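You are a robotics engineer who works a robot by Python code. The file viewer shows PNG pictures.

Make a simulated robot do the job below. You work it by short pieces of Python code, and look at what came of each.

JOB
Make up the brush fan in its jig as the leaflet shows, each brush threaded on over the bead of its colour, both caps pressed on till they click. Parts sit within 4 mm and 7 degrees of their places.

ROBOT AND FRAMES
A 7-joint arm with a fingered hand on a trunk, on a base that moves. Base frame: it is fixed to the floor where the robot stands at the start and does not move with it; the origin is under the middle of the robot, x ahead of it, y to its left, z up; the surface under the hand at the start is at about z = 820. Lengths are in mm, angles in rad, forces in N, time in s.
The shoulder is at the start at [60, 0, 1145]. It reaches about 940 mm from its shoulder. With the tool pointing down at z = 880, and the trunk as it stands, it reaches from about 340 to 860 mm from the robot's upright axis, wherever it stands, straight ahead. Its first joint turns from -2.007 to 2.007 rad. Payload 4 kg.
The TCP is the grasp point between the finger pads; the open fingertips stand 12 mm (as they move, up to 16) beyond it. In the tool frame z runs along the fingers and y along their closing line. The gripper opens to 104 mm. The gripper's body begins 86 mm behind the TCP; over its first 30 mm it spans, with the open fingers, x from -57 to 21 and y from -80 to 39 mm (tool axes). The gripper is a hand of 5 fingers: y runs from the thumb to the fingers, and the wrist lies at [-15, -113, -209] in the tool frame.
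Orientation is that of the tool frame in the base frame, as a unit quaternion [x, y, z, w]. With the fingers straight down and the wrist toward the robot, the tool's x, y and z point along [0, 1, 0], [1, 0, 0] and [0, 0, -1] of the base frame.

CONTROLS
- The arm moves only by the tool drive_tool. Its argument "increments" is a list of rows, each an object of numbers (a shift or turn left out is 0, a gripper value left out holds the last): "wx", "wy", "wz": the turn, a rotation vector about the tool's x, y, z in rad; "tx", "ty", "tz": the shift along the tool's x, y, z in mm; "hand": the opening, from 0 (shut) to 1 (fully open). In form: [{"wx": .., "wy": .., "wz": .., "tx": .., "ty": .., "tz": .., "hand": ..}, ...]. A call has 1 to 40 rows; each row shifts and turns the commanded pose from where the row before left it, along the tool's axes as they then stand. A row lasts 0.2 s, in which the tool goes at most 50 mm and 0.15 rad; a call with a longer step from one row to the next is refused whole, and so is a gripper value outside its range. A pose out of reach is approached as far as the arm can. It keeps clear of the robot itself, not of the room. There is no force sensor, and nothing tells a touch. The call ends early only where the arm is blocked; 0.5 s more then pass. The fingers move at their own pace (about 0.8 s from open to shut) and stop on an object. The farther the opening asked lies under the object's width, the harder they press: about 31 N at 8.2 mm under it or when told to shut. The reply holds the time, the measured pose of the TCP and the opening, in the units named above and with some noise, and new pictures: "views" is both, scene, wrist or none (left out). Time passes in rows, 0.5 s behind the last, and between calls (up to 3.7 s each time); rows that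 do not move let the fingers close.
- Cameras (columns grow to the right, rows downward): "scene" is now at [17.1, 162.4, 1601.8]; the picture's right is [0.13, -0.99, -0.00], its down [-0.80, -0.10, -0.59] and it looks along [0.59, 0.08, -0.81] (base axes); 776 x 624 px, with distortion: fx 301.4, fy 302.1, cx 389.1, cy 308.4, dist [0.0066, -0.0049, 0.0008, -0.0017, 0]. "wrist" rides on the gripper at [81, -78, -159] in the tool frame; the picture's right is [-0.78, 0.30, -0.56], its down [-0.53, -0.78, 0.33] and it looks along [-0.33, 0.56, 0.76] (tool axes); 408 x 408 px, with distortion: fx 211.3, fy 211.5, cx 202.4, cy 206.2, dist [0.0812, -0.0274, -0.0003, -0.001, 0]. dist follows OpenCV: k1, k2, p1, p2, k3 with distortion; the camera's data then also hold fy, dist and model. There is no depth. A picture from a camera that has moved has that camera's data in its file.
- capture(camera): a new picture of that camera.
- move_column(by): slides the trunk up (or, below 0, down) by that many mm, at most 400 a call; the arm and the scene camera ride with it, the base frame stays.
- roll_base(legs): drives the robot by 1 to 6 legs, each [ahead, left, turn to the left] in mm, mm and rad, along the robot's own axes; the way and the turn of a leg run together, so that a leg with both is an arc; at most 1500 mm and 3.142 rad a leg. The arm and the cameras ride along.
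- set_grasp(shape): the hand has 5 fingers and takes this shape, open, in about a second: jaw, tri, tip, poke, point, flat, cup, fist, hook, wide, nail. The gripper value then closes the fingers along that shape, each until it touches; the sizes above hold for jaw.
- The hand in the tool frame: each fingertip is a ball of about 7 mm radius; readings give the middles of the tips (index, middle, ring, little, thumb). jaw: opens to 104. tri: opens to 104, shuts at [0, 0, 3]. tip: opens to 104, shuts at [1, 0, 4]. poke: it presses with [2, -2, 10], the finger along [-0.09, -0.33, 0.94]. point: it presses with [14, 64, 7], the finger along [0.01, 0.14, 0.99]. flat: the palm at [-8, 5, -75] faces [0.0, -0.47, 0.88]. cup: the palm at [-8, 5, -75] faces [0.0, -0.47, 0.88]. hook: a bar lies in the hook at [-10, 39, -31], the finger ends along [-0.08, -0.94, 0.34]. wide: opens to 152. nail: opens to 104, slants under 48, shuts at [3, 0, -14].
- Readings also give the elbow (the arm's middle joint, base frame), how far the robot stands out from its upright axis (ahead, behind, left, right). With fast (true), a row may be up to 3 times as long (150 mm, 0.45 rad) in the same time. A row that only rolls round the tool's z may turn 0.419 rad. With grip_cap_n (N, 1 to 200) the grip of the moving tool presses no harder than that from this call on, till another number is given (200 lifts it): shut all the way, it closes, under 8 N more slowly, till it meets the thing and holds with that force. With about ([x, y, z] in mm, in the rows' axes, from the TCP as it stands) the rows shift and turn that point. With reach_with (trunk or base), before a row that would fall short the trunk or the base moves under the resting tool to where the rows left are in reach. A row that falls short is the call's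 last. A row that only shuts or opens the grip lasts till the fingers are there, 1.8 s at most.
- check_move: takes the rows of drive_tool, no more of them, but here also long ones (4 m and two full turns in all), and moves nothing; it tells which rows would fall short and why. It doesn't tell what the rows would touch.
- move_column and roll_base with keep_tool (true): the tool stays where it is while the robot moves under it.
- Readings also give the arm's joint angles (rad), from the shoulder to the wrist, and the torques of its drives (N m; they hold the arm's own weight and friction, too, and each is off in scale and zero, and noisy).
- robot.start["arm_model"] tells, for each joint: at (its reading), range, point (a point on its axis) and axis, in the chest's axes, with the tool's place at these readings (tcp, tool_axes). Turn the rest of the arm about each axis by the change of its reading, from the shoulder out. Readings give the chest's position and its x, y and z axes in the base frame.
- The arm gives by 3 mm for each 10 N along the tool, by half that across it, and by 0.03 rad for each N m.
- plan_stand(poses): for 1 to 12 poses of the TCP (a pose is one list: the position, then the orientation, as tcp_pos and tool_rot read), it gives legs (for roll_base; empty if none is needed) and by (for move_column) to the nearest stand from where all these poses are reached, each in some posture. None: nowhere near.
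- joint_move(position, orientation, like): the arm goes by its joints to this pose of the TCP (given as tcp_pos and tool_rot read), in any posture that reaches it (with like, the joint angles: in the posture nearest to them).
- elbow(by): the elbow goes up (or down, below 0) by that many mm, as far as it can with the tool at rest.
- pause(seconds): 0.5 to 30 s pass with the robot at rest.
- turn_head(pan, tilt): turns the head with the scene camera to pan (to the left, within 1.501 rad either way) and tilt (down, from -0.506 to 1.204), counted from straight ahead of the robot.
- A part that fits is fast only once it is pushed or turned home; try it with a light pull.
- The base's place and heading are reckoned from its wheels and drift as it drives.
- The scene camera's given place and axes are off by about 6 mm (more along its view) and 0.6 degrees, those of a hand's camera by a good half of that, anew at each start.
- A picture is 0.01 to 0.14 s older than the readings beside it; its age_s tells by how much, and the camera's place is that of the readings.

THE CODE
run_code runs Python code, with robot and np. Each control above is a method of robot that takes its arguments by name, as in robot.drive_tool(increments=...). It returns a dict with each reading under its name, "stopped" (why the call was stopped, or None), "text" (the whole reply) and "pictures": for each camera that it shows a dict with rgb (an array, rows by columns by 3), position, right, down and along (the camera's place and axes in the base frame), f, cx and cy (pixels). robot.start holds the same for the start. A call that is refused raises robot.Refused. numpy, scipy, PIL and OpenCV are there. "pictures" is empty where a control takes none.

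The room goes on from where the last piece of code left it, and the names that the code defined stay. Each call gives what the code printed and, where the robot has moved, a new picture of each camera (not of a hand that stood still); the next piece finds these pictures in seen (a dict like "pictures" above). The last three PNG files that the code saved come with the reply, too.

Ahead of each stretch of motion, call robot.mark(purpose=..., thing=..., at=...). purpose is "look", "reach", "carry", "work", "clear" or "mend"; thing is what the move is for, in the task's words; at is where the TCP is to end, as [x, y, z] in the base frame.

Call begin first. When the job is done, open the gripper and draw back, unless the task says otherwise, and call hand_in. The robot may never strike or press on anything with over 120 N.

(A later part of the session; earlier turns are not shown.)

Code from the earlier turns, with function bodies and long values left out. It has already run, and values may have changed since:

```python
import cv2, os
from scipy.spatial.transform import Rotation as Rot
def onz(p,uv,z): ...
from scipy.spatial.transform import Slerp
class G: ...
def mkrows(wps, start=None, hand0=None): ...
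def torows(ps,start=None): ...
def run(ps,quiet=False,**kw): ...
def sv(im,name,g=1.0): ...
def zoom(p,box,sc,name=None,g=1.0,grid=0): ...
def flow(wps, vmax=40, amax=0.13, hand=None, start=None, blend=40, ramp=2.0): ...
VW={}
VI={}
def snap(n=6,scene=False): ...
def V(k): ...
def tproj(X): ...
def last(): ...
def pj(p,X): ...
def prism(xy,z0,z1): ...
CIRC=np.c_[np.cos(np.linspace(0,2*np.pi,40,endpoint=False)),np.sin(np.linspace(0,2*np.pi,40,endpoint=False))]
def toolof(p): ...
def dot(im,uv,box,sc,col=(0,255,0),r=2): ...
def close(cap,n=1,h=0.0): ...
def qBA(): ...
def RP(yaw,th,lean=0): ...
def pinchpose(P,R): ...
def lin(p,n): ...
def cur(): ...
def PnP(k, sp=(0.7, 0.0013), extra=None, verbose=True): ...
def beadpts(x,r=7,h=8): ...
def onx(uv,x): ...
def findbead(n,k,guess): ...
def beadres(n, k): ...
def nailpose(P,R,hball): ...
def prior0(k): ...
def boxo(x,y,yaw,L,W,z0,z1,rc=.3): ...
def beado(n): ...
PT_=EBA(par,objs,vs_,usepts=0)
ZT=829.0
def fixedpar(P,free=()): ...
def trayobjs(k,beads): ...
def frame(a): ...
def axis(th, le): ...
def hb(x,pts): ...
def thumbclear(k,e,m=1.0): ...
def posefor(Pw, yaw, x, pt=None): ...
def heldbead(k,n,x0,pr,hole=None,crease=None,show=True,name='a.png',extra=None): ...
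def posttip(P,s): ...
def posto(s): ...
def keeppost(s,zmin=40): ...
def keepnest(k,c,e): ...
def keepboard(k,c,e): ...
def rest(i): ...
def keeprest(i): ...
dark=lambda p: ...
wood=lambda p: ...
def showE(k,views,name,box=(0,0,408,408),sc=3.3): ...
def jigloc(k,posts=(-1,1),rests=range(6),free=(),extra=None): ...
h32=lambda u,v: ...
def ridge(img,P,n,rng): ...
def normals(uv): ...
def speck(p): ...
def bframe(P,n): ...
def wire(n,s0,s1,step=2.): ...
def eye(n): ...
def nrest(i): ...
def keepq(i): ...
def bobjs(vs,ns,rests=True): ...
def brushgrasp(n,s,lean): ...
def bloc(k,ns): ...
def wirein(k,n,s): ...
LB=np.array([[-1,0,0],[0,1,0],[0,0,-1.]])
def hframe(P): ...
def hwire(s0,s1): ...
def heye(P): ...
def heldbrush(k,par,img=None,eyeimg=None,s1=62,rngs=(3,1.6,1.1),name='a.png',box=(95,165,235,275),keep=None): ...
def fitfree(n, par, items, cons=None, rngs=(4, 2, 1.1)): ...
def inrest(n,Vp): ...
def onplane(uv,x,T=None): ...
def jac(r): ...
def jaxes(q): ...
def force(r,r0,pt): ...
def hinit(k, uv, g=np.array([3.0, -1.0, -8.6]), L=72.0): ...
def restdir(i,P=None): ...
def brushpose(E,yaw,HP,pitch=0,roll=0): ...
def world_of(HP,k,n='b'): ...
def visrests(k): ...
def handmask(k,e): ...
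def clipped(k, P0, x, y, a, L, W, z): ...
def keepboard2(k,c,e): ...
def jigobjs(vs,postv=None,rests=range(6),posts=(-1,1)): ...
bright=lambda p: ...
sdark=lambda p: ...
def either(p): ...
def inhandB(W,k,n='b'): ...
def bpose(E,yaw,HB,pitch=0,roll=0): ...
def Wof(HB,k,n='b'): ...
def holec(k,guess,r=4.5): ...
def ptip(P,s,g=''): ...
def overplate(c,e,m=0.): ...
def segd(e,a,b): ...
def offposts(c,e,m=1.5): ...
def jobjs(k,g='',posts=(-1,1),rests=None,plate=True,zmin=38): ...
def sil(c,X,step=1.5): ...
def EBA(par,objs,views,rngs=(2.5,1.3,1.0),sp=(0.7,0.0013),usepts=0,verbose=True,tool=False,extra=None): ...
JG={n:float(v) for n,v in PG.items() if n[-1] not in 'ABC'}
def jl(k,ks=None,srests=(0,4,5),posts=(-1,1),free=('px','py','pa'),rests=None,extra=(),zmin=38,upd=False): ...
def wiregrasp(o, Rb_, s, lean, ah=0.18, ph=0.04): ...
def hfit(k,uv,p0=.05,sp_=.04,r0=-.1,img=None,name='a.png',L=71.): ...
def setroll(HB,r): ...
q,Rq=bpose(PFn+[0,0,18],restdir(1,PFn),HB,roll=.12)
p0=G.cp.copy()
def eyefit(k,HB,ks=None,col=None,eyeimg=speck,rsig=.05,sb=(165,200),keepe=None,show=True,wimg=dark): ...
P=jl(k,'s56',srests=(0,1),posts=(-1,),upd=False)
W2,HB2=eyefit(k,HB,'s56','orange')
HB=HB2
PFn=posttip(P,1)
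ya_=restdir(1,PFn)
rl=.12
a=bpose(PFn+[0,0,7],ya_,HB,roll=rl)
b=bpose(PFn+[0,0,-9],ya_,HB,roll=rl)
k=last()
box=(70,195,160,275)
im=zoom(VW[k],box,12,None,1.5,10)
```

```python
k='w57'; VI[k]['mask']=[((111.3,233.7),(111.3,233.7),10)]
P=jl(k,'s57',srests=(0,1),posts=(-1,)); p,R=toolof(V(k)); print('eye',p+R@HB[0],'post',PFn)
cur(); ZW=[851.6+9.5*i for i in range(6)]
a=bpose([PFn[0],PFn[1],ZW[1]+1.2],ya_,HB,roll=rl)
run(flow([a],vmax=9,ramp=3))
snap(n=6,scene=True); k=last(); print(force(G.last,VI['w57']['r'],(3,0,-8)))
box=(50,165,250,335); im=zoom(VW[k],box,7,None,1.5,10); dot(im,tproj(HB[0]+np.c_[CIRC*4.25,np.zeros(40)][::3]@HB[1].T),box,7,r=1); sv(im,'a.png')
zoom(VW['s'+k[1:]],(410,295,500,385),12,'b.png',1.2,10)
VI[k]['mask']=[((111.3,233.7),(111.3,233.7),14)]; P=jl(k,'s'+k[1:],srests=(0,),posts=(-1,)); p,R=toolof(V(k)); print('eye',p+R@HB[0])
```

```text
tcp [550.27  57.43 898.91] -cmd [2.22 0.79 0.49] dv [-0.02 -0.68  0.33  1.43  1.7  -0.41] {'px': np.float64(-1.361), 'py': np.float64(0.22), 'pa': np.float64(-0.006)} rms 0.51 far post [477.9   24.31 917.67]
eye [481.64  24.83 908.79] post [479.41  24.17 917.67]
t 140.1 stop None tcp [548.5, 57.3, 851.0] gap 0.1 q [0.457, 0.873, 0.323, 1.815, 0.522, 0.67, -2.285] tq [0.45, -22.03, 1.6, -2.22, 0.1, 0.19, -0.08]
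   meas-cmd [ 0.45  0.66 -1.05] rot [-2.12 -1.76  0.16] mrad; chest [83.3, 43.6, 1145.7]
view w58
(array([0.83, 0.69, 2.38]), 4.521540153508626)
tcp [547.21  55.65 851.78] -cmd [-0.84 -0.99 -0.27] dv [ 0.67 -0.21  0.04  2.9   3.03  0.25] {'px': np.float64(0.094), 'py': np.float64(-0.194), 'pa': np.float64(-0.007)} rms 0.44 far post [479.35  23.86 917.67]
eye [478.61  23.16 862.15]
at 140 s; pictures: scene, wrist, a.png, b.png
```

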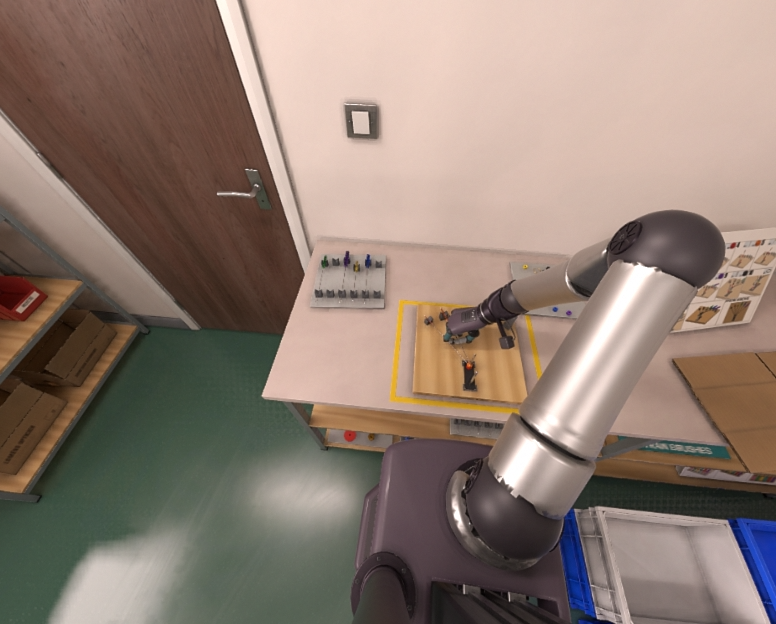

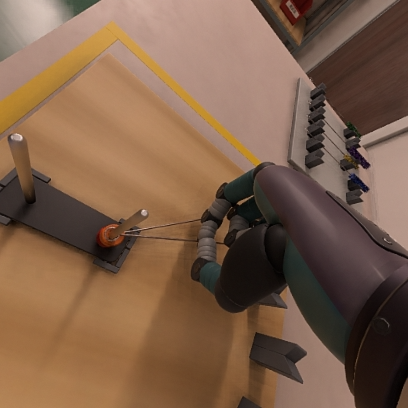

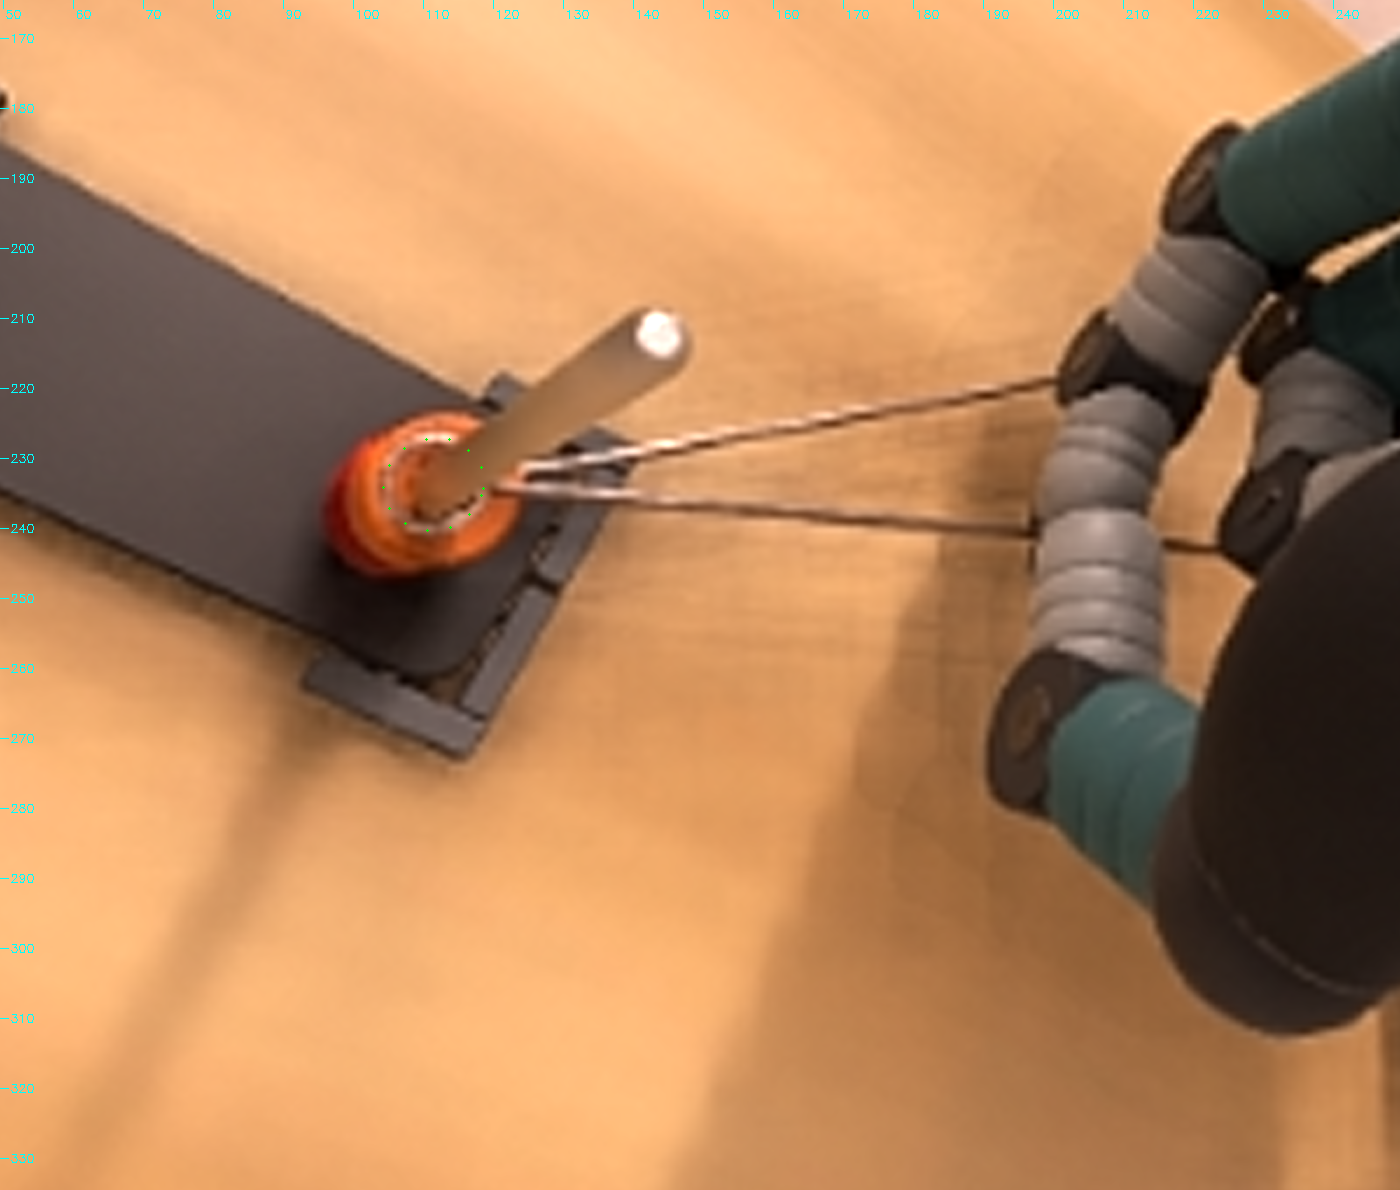

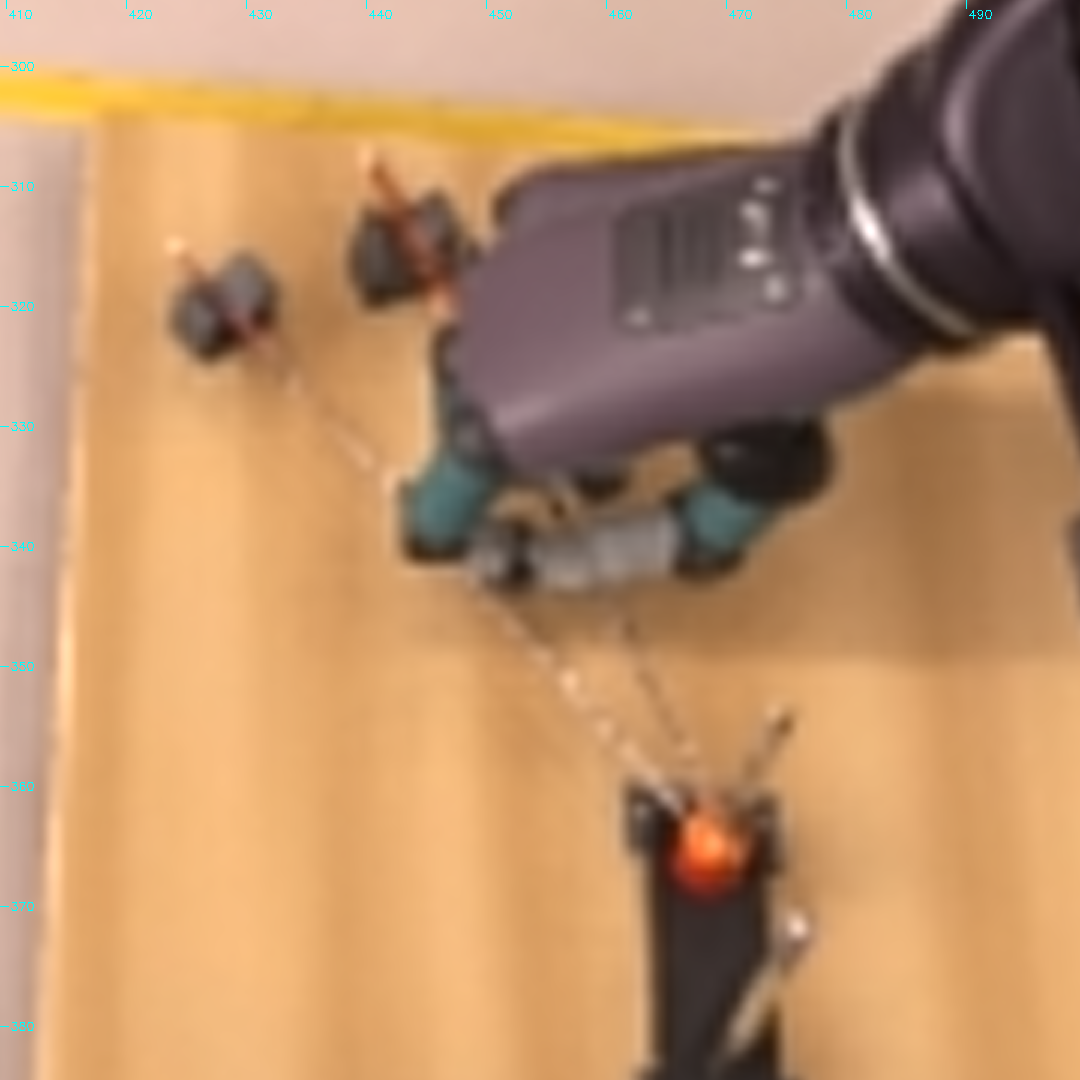

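```python
cur()
B0=np.array([PT_['yellowx'],PT_['yellowy'],833.]); Rg=RP(np.radians(-12),np.radians(2),np.radians(5)); qg=nailpose(B0,Rg,ZT+9.5)
print(qg,robot.check_move(increments=torows([(qg+[0,0,100],Rg,.24),(qg-[0,0,2],Rg,.24)]))['text'][:300])
p0=G.cp-[0,0,.8]; R0_=G.cR.copy()
robot.mark(purpose='clear',thing='orange brush',at=[float(v) for v in p0+[0,0,40]])
run([(p0,R0_,0.),(p0,R0_,0.2)],quiet=True)
robot.mark(purpose='reach',thing='yellow bead',at=[float(v) for v in qg])
Rm=Slerp([0,1],Rot.from_matrix([R0_,Rg]))
run(flow([(p0+[0,0,45],R0_,.2),(p0+[30,-15,85],Rm(.1).as_matrix(),.24),([760,-120,935],Rm(.7).as_matrix()),(qg+[-10,3,55],Rg),(qg+[0,0,16],Rg)],vmax=42,amax=.14,blend=22,ramp=3))
snap(n=6,scene=True); k=last()
zoom(VW[k],(0,0,408,408),3.4,'a.png',1.4,20); zoom(VW['s'+k[1:]],(400,295,520,400),10,'b.png',1.2,10)
```

```text
[ 902.21 -191.75  824.92] every row is in reach
fingertips at the last pose, as now bent (base frame): [[905.0, -183.0, 837.0], [895.0, -194.0, 877.0], [888.0, -209.0, 885.0], [885.0, -221.0, 892.0], [896.0, -185.0, 837.0]]
t 145.7 stop None tcp [904.4, -190.0, 839.8] gap 25.3 q [0.208, 1.477, -0.459, 0.552, 0.817, 0.471, -0.494] tq [0.28, -37.87, -1.11, -6.24, 0.19, -0.89, 0.03]
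   meas-cmd [ 2.19  1.75 -1.12] rot [4.49 3.5  2.55] mrad; chest [84.9, 40.6, 1145.4]
view w59
at 146 s; pictures: scene, wrist, a.png, b.png
```

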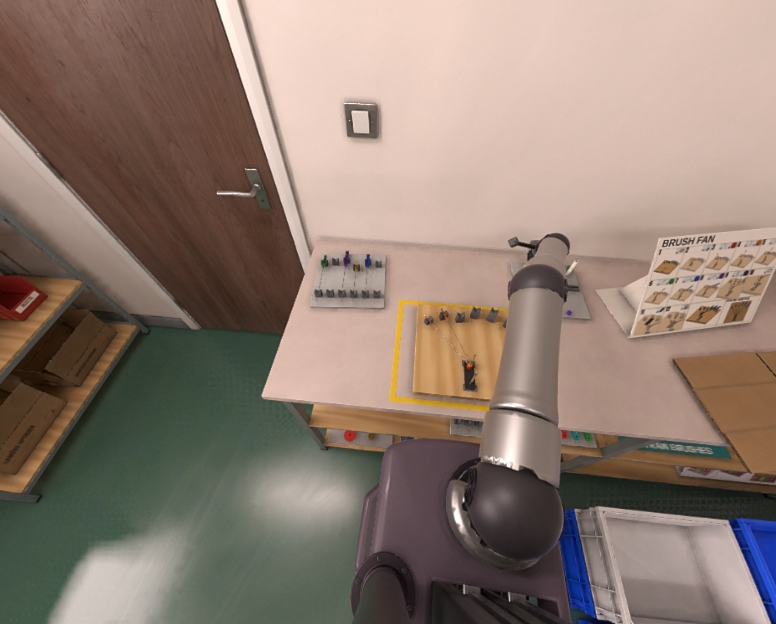

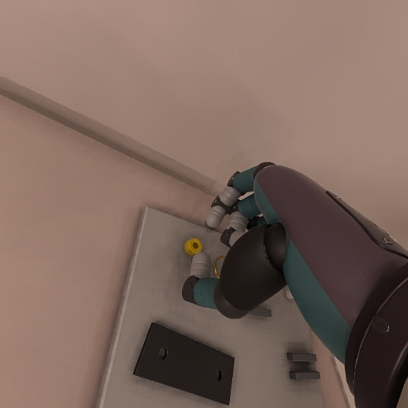

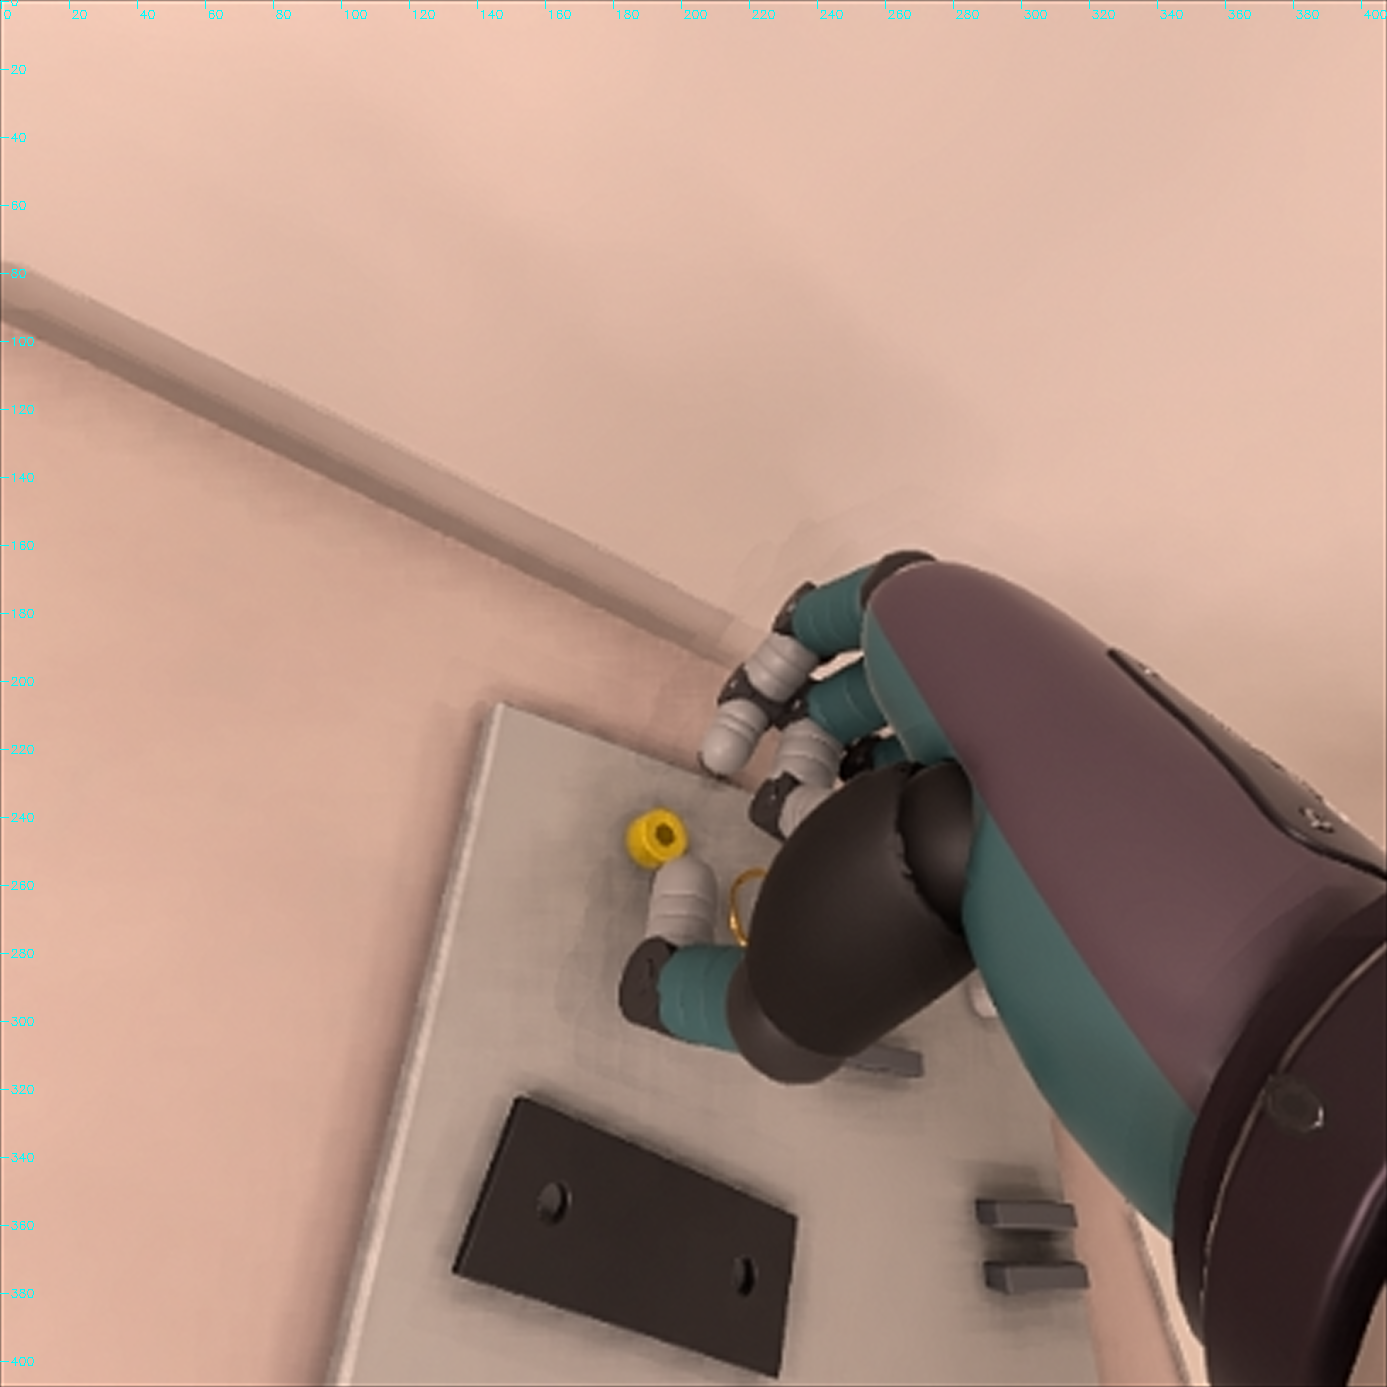

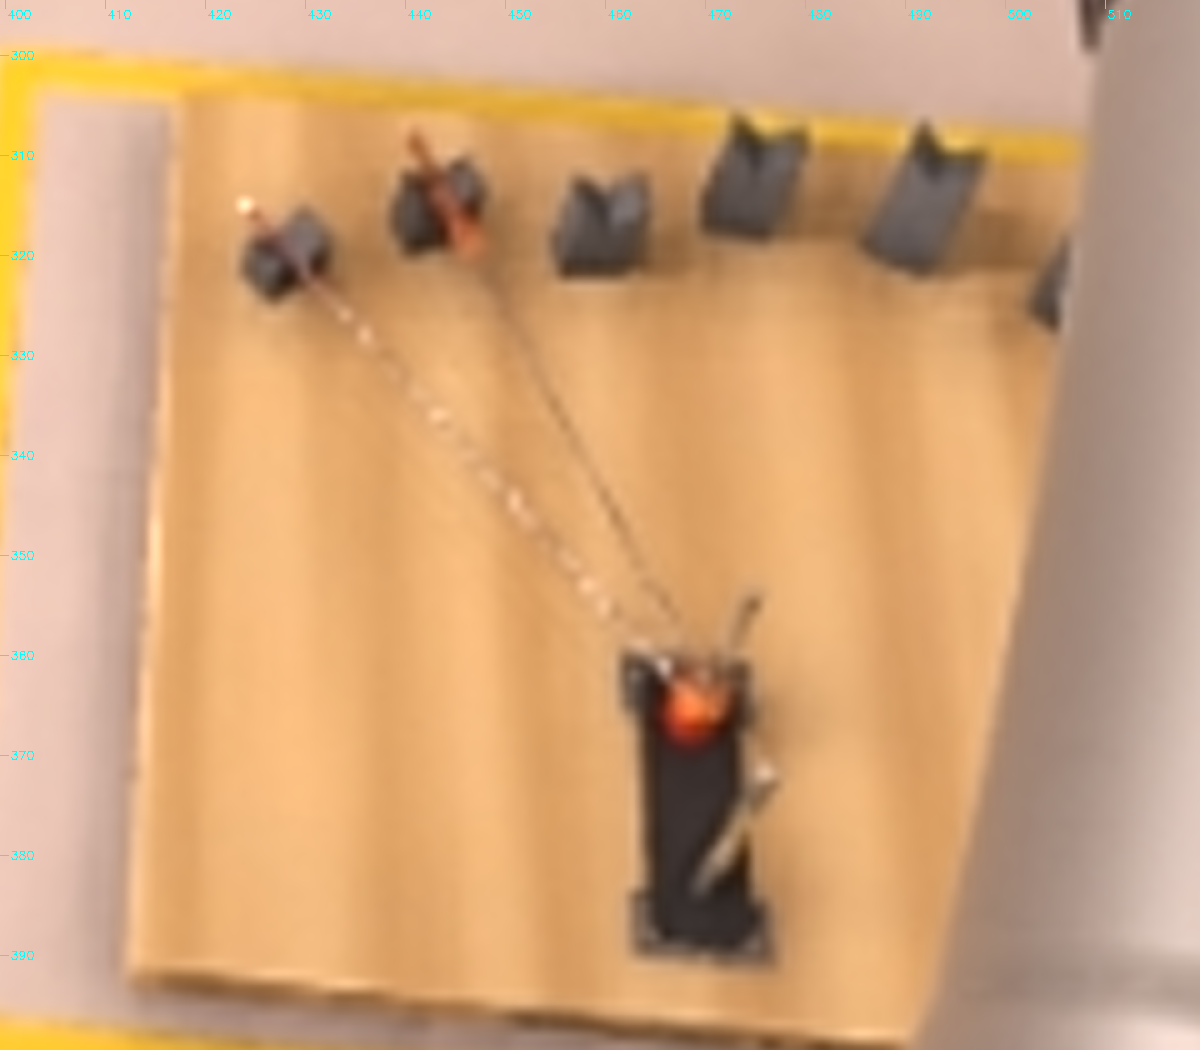

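```python
vt=[]
for k in [k for k in VW if k[0]=='w']:
    c=V(k); d=np.array([830,-220,830.])-c['position']
    if d@c['along']/np.linalg.norm(d)>.72 and np.linalg.norm(d)<330: vt.append(k)
print([(k,VI[k]['stand']) for k in vt])
ims=[]
for k in vt:
    im=np.ascontiguousarray(np.clip(VW[k]['rgbf']*1.3,0,255).astype(np.uint8)); cv2.putText(im,k,(5,20),0,.7,(0,255,255),2); ims.append(im)
while len(ims)%5: ims.append(ims[0]*0)
sv(np.vstack([np.hstack(ims[i:i+5]) for i in range(0,len(ims),5)]),'a.png')
```

```text
[('w5', 1), ('w6', 1), ('w7', 1), ('w8', 1), ('w9', 1), ('w10', 1), ('w20', 2), ('w21', 2), ('w22', 2), ('w23', 2), ('w24', 2), ('w25', 2), ('w26', 2), ('w27', 2), ('w28', 2), ('w48', 2), ('w49', 2), ('w59', 2)]
at 146 s; pictures: none, as the robot has not moved
```

View /tmp/a.png

```text
The path /tmp/a.png does not exist. Please provide a valid path.
```

```python
sel=['w5','w6','w7','w9','w10','w20','w21','w23','w24','w25','w28','w48']
ims=[]
for k in sel:
    im=np.ascontiguousarray(np.clip(VW[k]['rgbf']*1.3,0,255).astype(np.uint8)); cv2.putText(im,k,(5,20),0,.7,(0,255,255),2); ims.append(im)
sv(np.vstack([np.hstack(ims[i:i+4]) for i in range(0,len(ims),4)]),'a.png')
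```

```text
at 146 s; pictures: a.png
```

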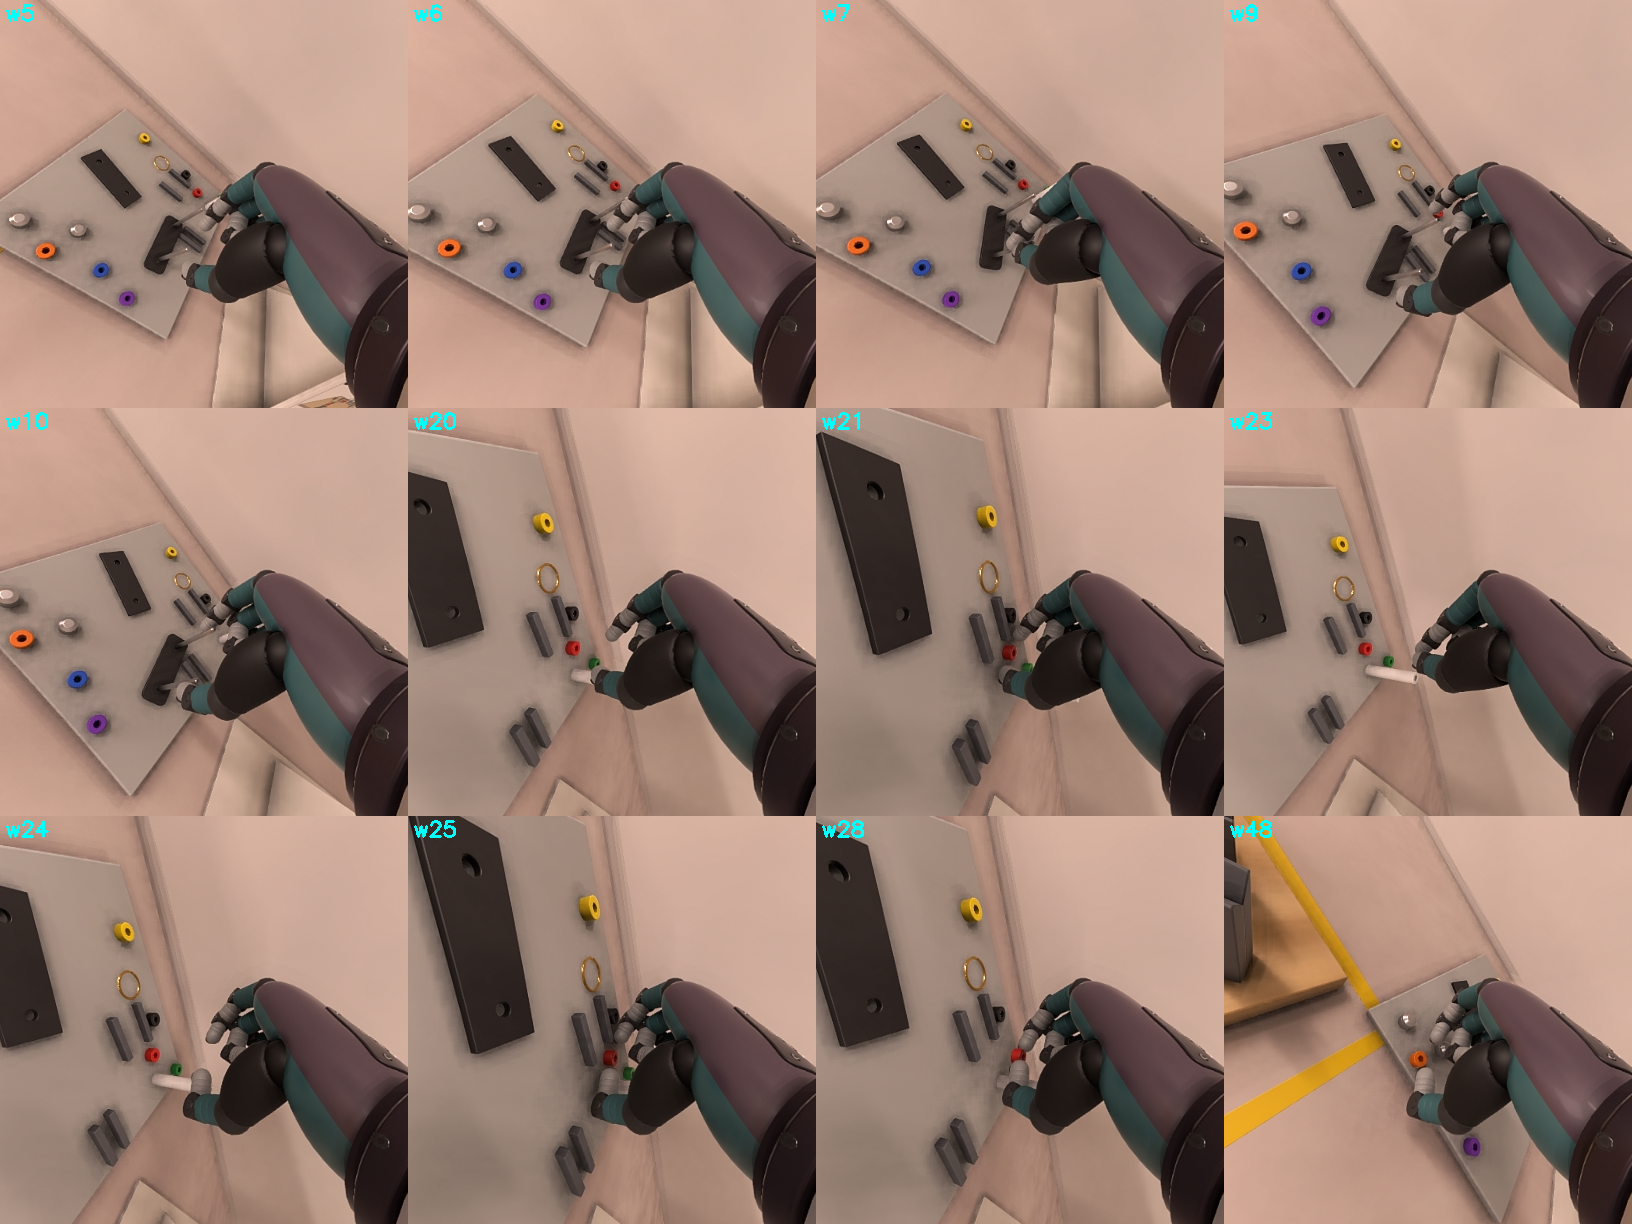

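```python
c=V('w59'); Cn=onz(c,np.array([(152,322.5),(234,358),(229,405),(133.5,374)]),ZT+3); print(Cn, np.linalg.norm(Cn-np.roll(Cn,1,0),axis=1))
d=(Cn[0]-Cn[1])+(Cn[3]-Cn[2]); ta=np.arctan2(d[1],d[0]); print(ta,Cn.mean(0))
print('bars',onz(c,np.array([(287.5,353),(315.5,355),(316.5,360.5),(289,371.5),(318,372),(320,378)]),ZT+6))
vt=['w6','w9','w10','w20','w21','w23','w24','w25','w28','w48','w59']
par={n:(v,1.5) for n,v in PT_.items() if not n.startswith('red')}
par.update(ta=(ta,.02),tx=(Cn.mean(0)[0],2),ty=(Cn.mean(0)[1],2),tL=(78,1),tW=(28,2),tt=(3,1),bias=(0,.1),r=(7,.1),h=(8,.2),zt=(828.7,.7))
par.update(blackx=(903.5,2),blacky=(-267.6,2),gx=(890.7,2),gy=(-228.5,2),gR=(10,1),gz=(1,.5),sx=(886.6,2),sy=(-329.2,2),sR=(5,.7),sH=(65,3))
ringo=lambda P:np.c_[np.r_[CIRC,CIRC[:1]]*P['gR'],np.full(41,P['gz'])]+[P['gx'],P['gy'],P['zt']]
gold=lambda p:.5*(p['rgbf'][...,0]+p['rgbf'][...,1])-1.15*p['rgbf'][...,2]
sleeveo=lambda P:prism(CIRC*P['sR'],0,P['sH'])+[P['sx'],P['sy'],P['zt']]
tplate=lambda P:boxo(P['tx'],P['ty'],P['ta'],P['tL'],P['tW'],P['zt'],P['zt']+P['tt'])
def bo(n,vs): return (beado(n),lambda p,n=n:lin(p,n),vs,None)
objs=[(tplate,dark,vt,None),bo('yellow',[k for k in vt if k!='w48']),bo('orange',['w6','w9','w10','w48']),bo('blue',['w6','w9','w10']),bo('purple',['w6','w9','w10','w48']),bo('green',['w23','w24']),
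      (ringo,gold,[k for k in vt if k!='w48'],None,'ridge',.3),(sleeveo,bright,['w23','w24'],None)]
PT2=EBA(par,objs,vt,rngs=(3.5,2,1.4,1.1),sp=(.9,.0015)); print(G.sd)
showE('w23',vt,'a.png',(0,90,220,310),6); showE('w59',vt,'b.png',(120,220,260,408),7)
```

```text
[[ 838.07 -163.65  832.  ]
 [ 821.47 -240.25  832.  ]
 [ 794.79 -235.07  832.  ]
 [ 811.56 -158.09  832.  ]] [27.08 78.38 27.18 78.78]
1.3568665399151427 [ 816.47 -199.27  832.  ]
bars [[ 828.41 -307.29  835.  ]
 [ 829.42 -355.18  835.  ]
 [ 824.84 -355.19  835.  ]
 [ 814.87 -306.13  835.  ]
 [ 815.58 -354.14  835.  ]
 [ 810.95 -355.85  835.  ]]
{'zt': 828.976, 'bias': 0.026, 'r': 6.928, 'h': 8.263, 'tx': 818.19, 'ty': -198.555, 'ta': 1.354, 'tL': 77.859, 'tW': 27.646, 'tt': 3.721, 'yellowx': 901.07, 'yellowy': -188.474, 'bluex': 723.693, 'bluey': -258.661, 'purplex': 715.148, 'purpley': -299.118, 'orangex': 712.18, 'orangey': -207.067, 'greenx': 919.401, 'greeny': -342.583, 'blackx': 903.5, 'blacky': -267.6, 'gx': 891.323, 'gy': -229.303, 'gR': 11.497, 'gz': 1.419, 'sx': 888.003, 'sy': -331.041, 'sR': 5.816, 'sH': 65.001} rms 0.5349028426154763
w6 dv [ 0.59  0.81  0.34 -0.12  0.01 -0.31] [ 769.28 -304.07  902.41]
w9 dv [ 0.19 -1.21 -0.92 -0.24 -0.36  1.46] [ 797.57 -302.43  900.5 ]
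w10 dv [ 0.23 -1.13 -1.16 -0.3  -0.15  1.13] [ 797.61 -302.31  900.36]
w20 dv [-1.21 -0.1  -0.25  0.37  0.23 -0.56] [ 888.61 -298.33  874.34]
w21 dv [-0.64  0.09  0.28 -0.93 -2.07 -0.03] [ 890.2  -298.11  841.45]
w23 dv [-0.3   0.15  0.3  -0.37  0.41 -0.04] [ 873.71 -283.94  919.11]
w24 dv [-0.93 -1.17  0.58  0.75 -0.12 -1.34] [ 887.32 -299.02  888.73]
w25 dv [ 0.9   0.73  0.07 -0.31 -2.98  0.51] [ 891.91 -306.36  829.02]
w28 dv [ 0.33  0.31 -0.34  0.4  -1.36 -0.7 ] [ 893.61 -308.58  848.6 ]
w48 dv [ 0.56 -0.31 -0.1  -0.84  0.37  0.65] [ 714.06 -209.99  837.95]
w59 dv [ 1.72  0.67 -0.14 -0.39  0.31 -0.65] [ 902.42 -191.42  839.62]
{'zt': np.float64(0.29989656624848016), 'bias': np.float64(0.03745200088589), 'r': np.float64(0.032893807349964756), 'h': np.float64(0.08064587860596717), 'tx': np.float64(0.2380114924957352), 'ty': np.float64(0.20581068232847866), 'ta': np.float64(0.0007012112068887085), 'tL': np.float64(0.16812087906657405), 'tW': np.float64(0.09400087449230107), 'tt': np.float64(0.10576337277872574), 'yellowx': np.float64(0.3475220457549274), 'yellowy': np.float64(0.21156839957158044), 'bluex': np.float64(0.20167376249871796), 'bluey': np.float64(0.22976030952346904), 'purplex': np.float64(0.20667569443369402), 'purpley': np.float64(0.2662976401177225), 'orangex': np.float64(0.20437318512089805), 'orangey': np.float64(0.21224360707925508), 'greenx': np.float64(0.40465207158970995), 'greeny': np.float64(0.36178584422272086), 'blackx': np.float64(1.3333333333648625), 'blacky': np.float64(1.3333333333269668), 'gx': np.float64(0.3594719020019614), 'gy': np.float64(0.21418750214424212), 'gR': np.float64(0.03317696711632769), 'gz': np.float64(0.15975313565461602), 'sx': np.float64(0.37851129331893607), 'sy': np.float64(0.36855220614798045), 'sR': np.float64(0.06517990356809235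), 'sH': np.float64(2.0000000061253984)}
at 146 s; pictures: a.png, b.png
```

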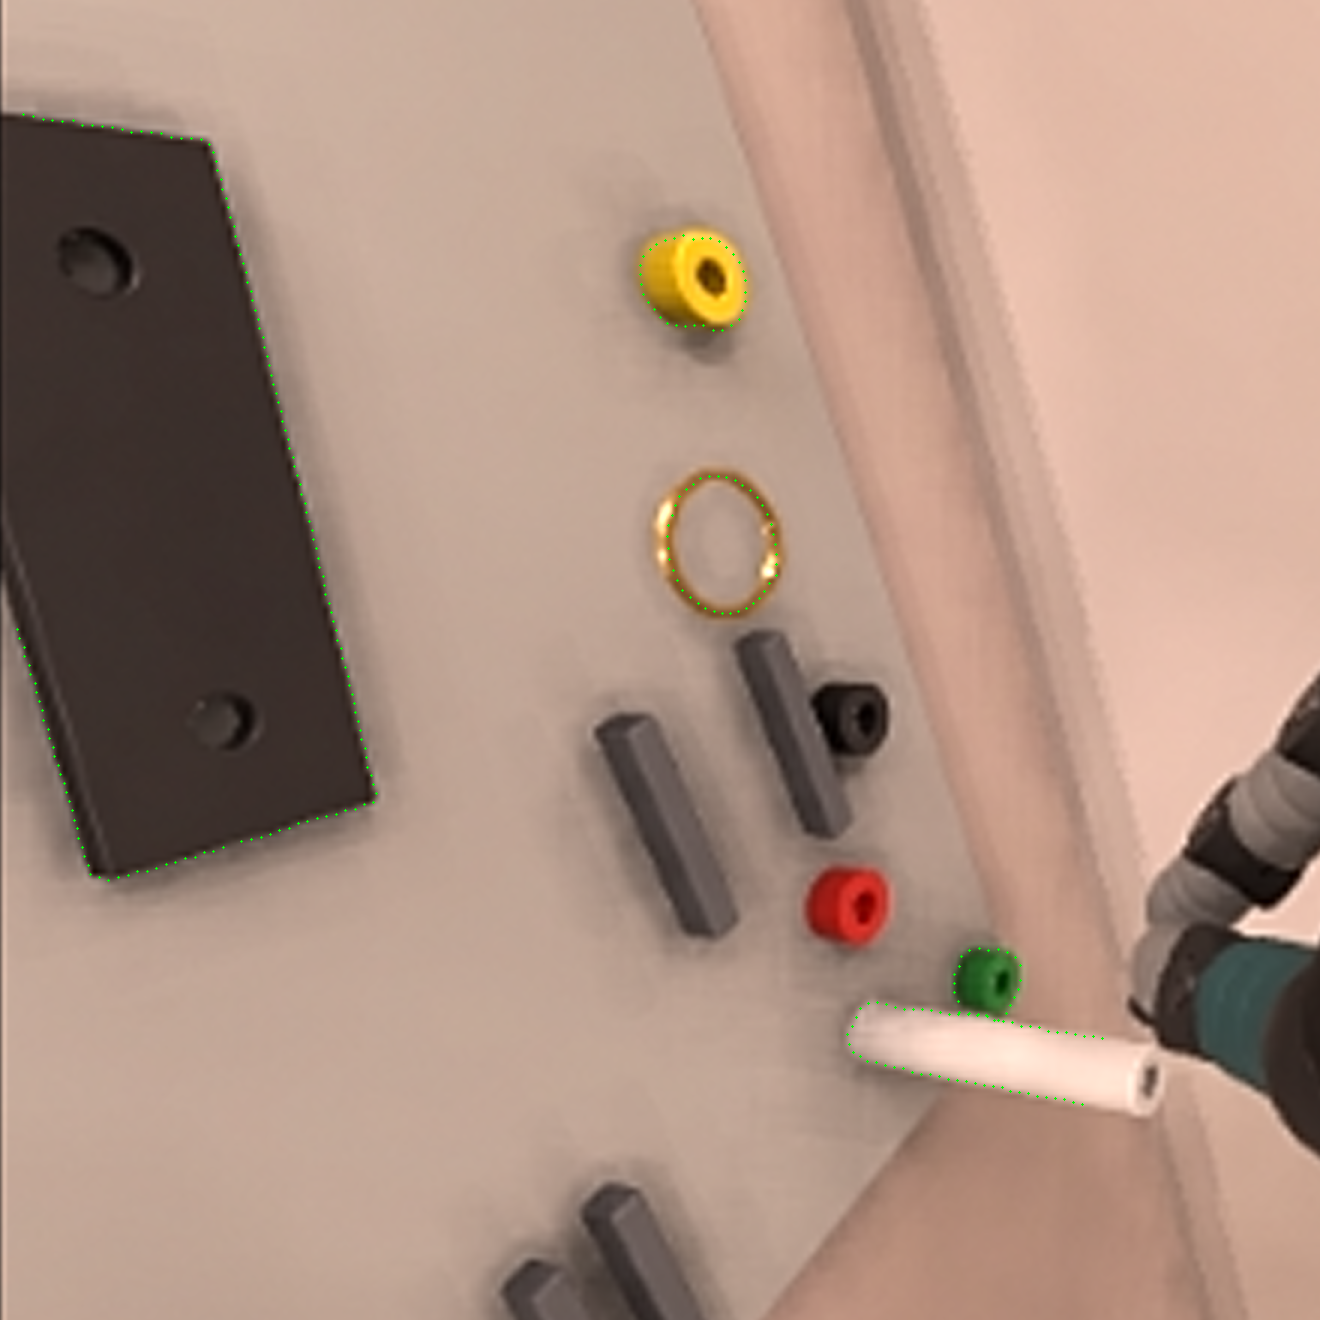

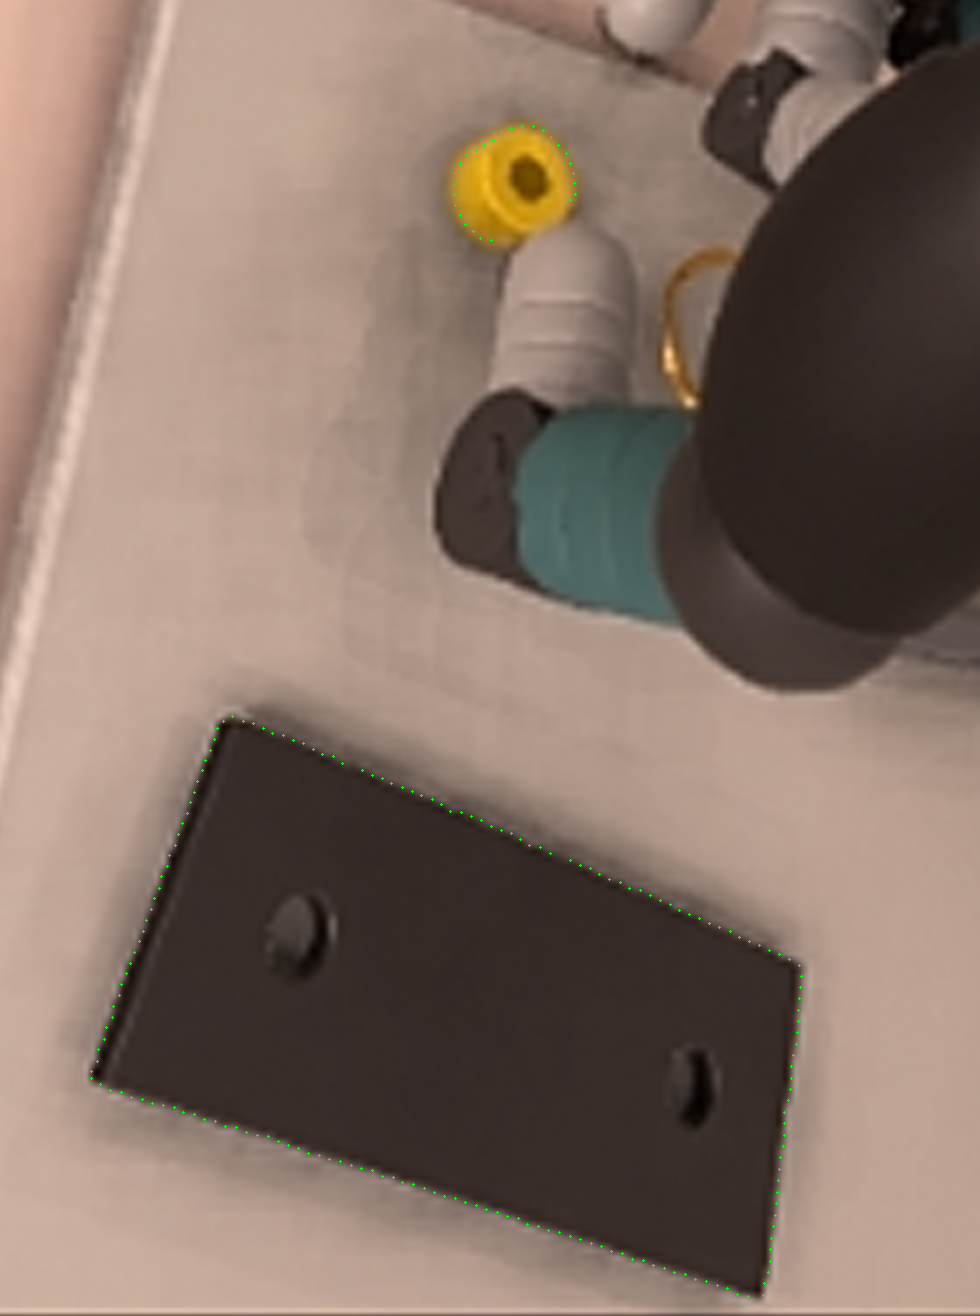

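```python
PT_={n:float(v) for n,v in PT2.items()}; ZT=PT_['zt']
def bead0(n): return np.array([PT_[n+'x'],PT_[n+'y'],ZT+4])
def takebead(n,Rg,h=9.5,lift=24):
    cur(); qg=nailpose(bead0(n),Rg,ZT+h); r0=G.last
    run(flow([(qg,Rg)],vmax=6,ramp=1.5)); print(force(G.last,r0,(3,0,-6)),G.last['fingertips'][::4])
    close(4)
    robot.mark(purpose='carry',thing=n+' bead',at=[484.,24.,905.])
    run(flow([(qg+[0,0,lift],None)],vmax=8,ramp=1.5)); print(G.last['fingertips'][::4])
    snap(n=6); k=last(); zoom(VW[k],(165,195,245,285),12,'b.png',1.5,10); return k
k=takebead('yellow',Rg,h=9.8)
hc,ar=holec(k,(201.3,240.4)); print(hc,ar)
xb=heldbead(k,'yellow',[4.8,-2.2,-6.5,0,-.05],np.array([2,2,.7,.2,.2]),hole=hc)
```

```text
t 147.2 stop None tcp [903.0, -190.3, 826.0] gap 25.3 q [0.209, 1.504, -0.45, 0.541, 0.817, 0.443, -0.494] tq [0.18, -38.84, -1.11, -5.67, 0.24, -0.87, -0.04]
   meas-cmd [1.41 1.65 0.8 ] rot [-0.21 -3.29 -4.64] mrad; chest [84.9, 40.6, 1145.4]
(array([ 1.02, -0.19, -0.96]), 3.9216015482202753) [[3.4, 20.3, -14.0], [2.2, -20.5, -14.4]]
t 148.8 stop None tcp [903.6, -190.5, 827.7] gap 8.6 q [0.209, 1.503, -0.452, 0.541, 0.817, 0.443, -0.494] tq [-0.04, -35.77, -1.2, -5.53, 0.13, -0.58, 0.02]
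   meas-cmd [2.01 1.45 2.5 ] rot [-0.53 -6.   -3.02] mrad; chest [84.7, 40.7, 1145.4]
[[3.5, 10.0, -14.2], [-9.1, -4.6, -53.8], [-24.5, -7.1, -61.0], [-36.0, -6.8, -66.9], [2.4, -13.7, -15.5]]
t 150.2 stop None tcp [904.0, -191.3, 848.3] gap 6.3 q [0.202, 1.452, -0.45, 0.579, 0.81, 0.461, -0.496] tq [-0.56, -38.49, -1.11, -5.84, 0.17, -0.8, -0.04]
   meas-cmd [ 2.41  0.65 -0.9 ] rot [-0.51 -6.1  -4.58] mrad; chest [84.9, 40.6, 1145.4]
[[3.8, 8.8, -13.5], [3.2, -14.2, -15.2]]
view w60
[200.54 240.51] 23.28125
box (183, 227, 213, 257)
bead in hand [ 4.97 -1.91 -5.17] pitch,lean deg [ 2.14 11.76]
at 150 s; pictures: scene, wrist, b.png, a.png
```

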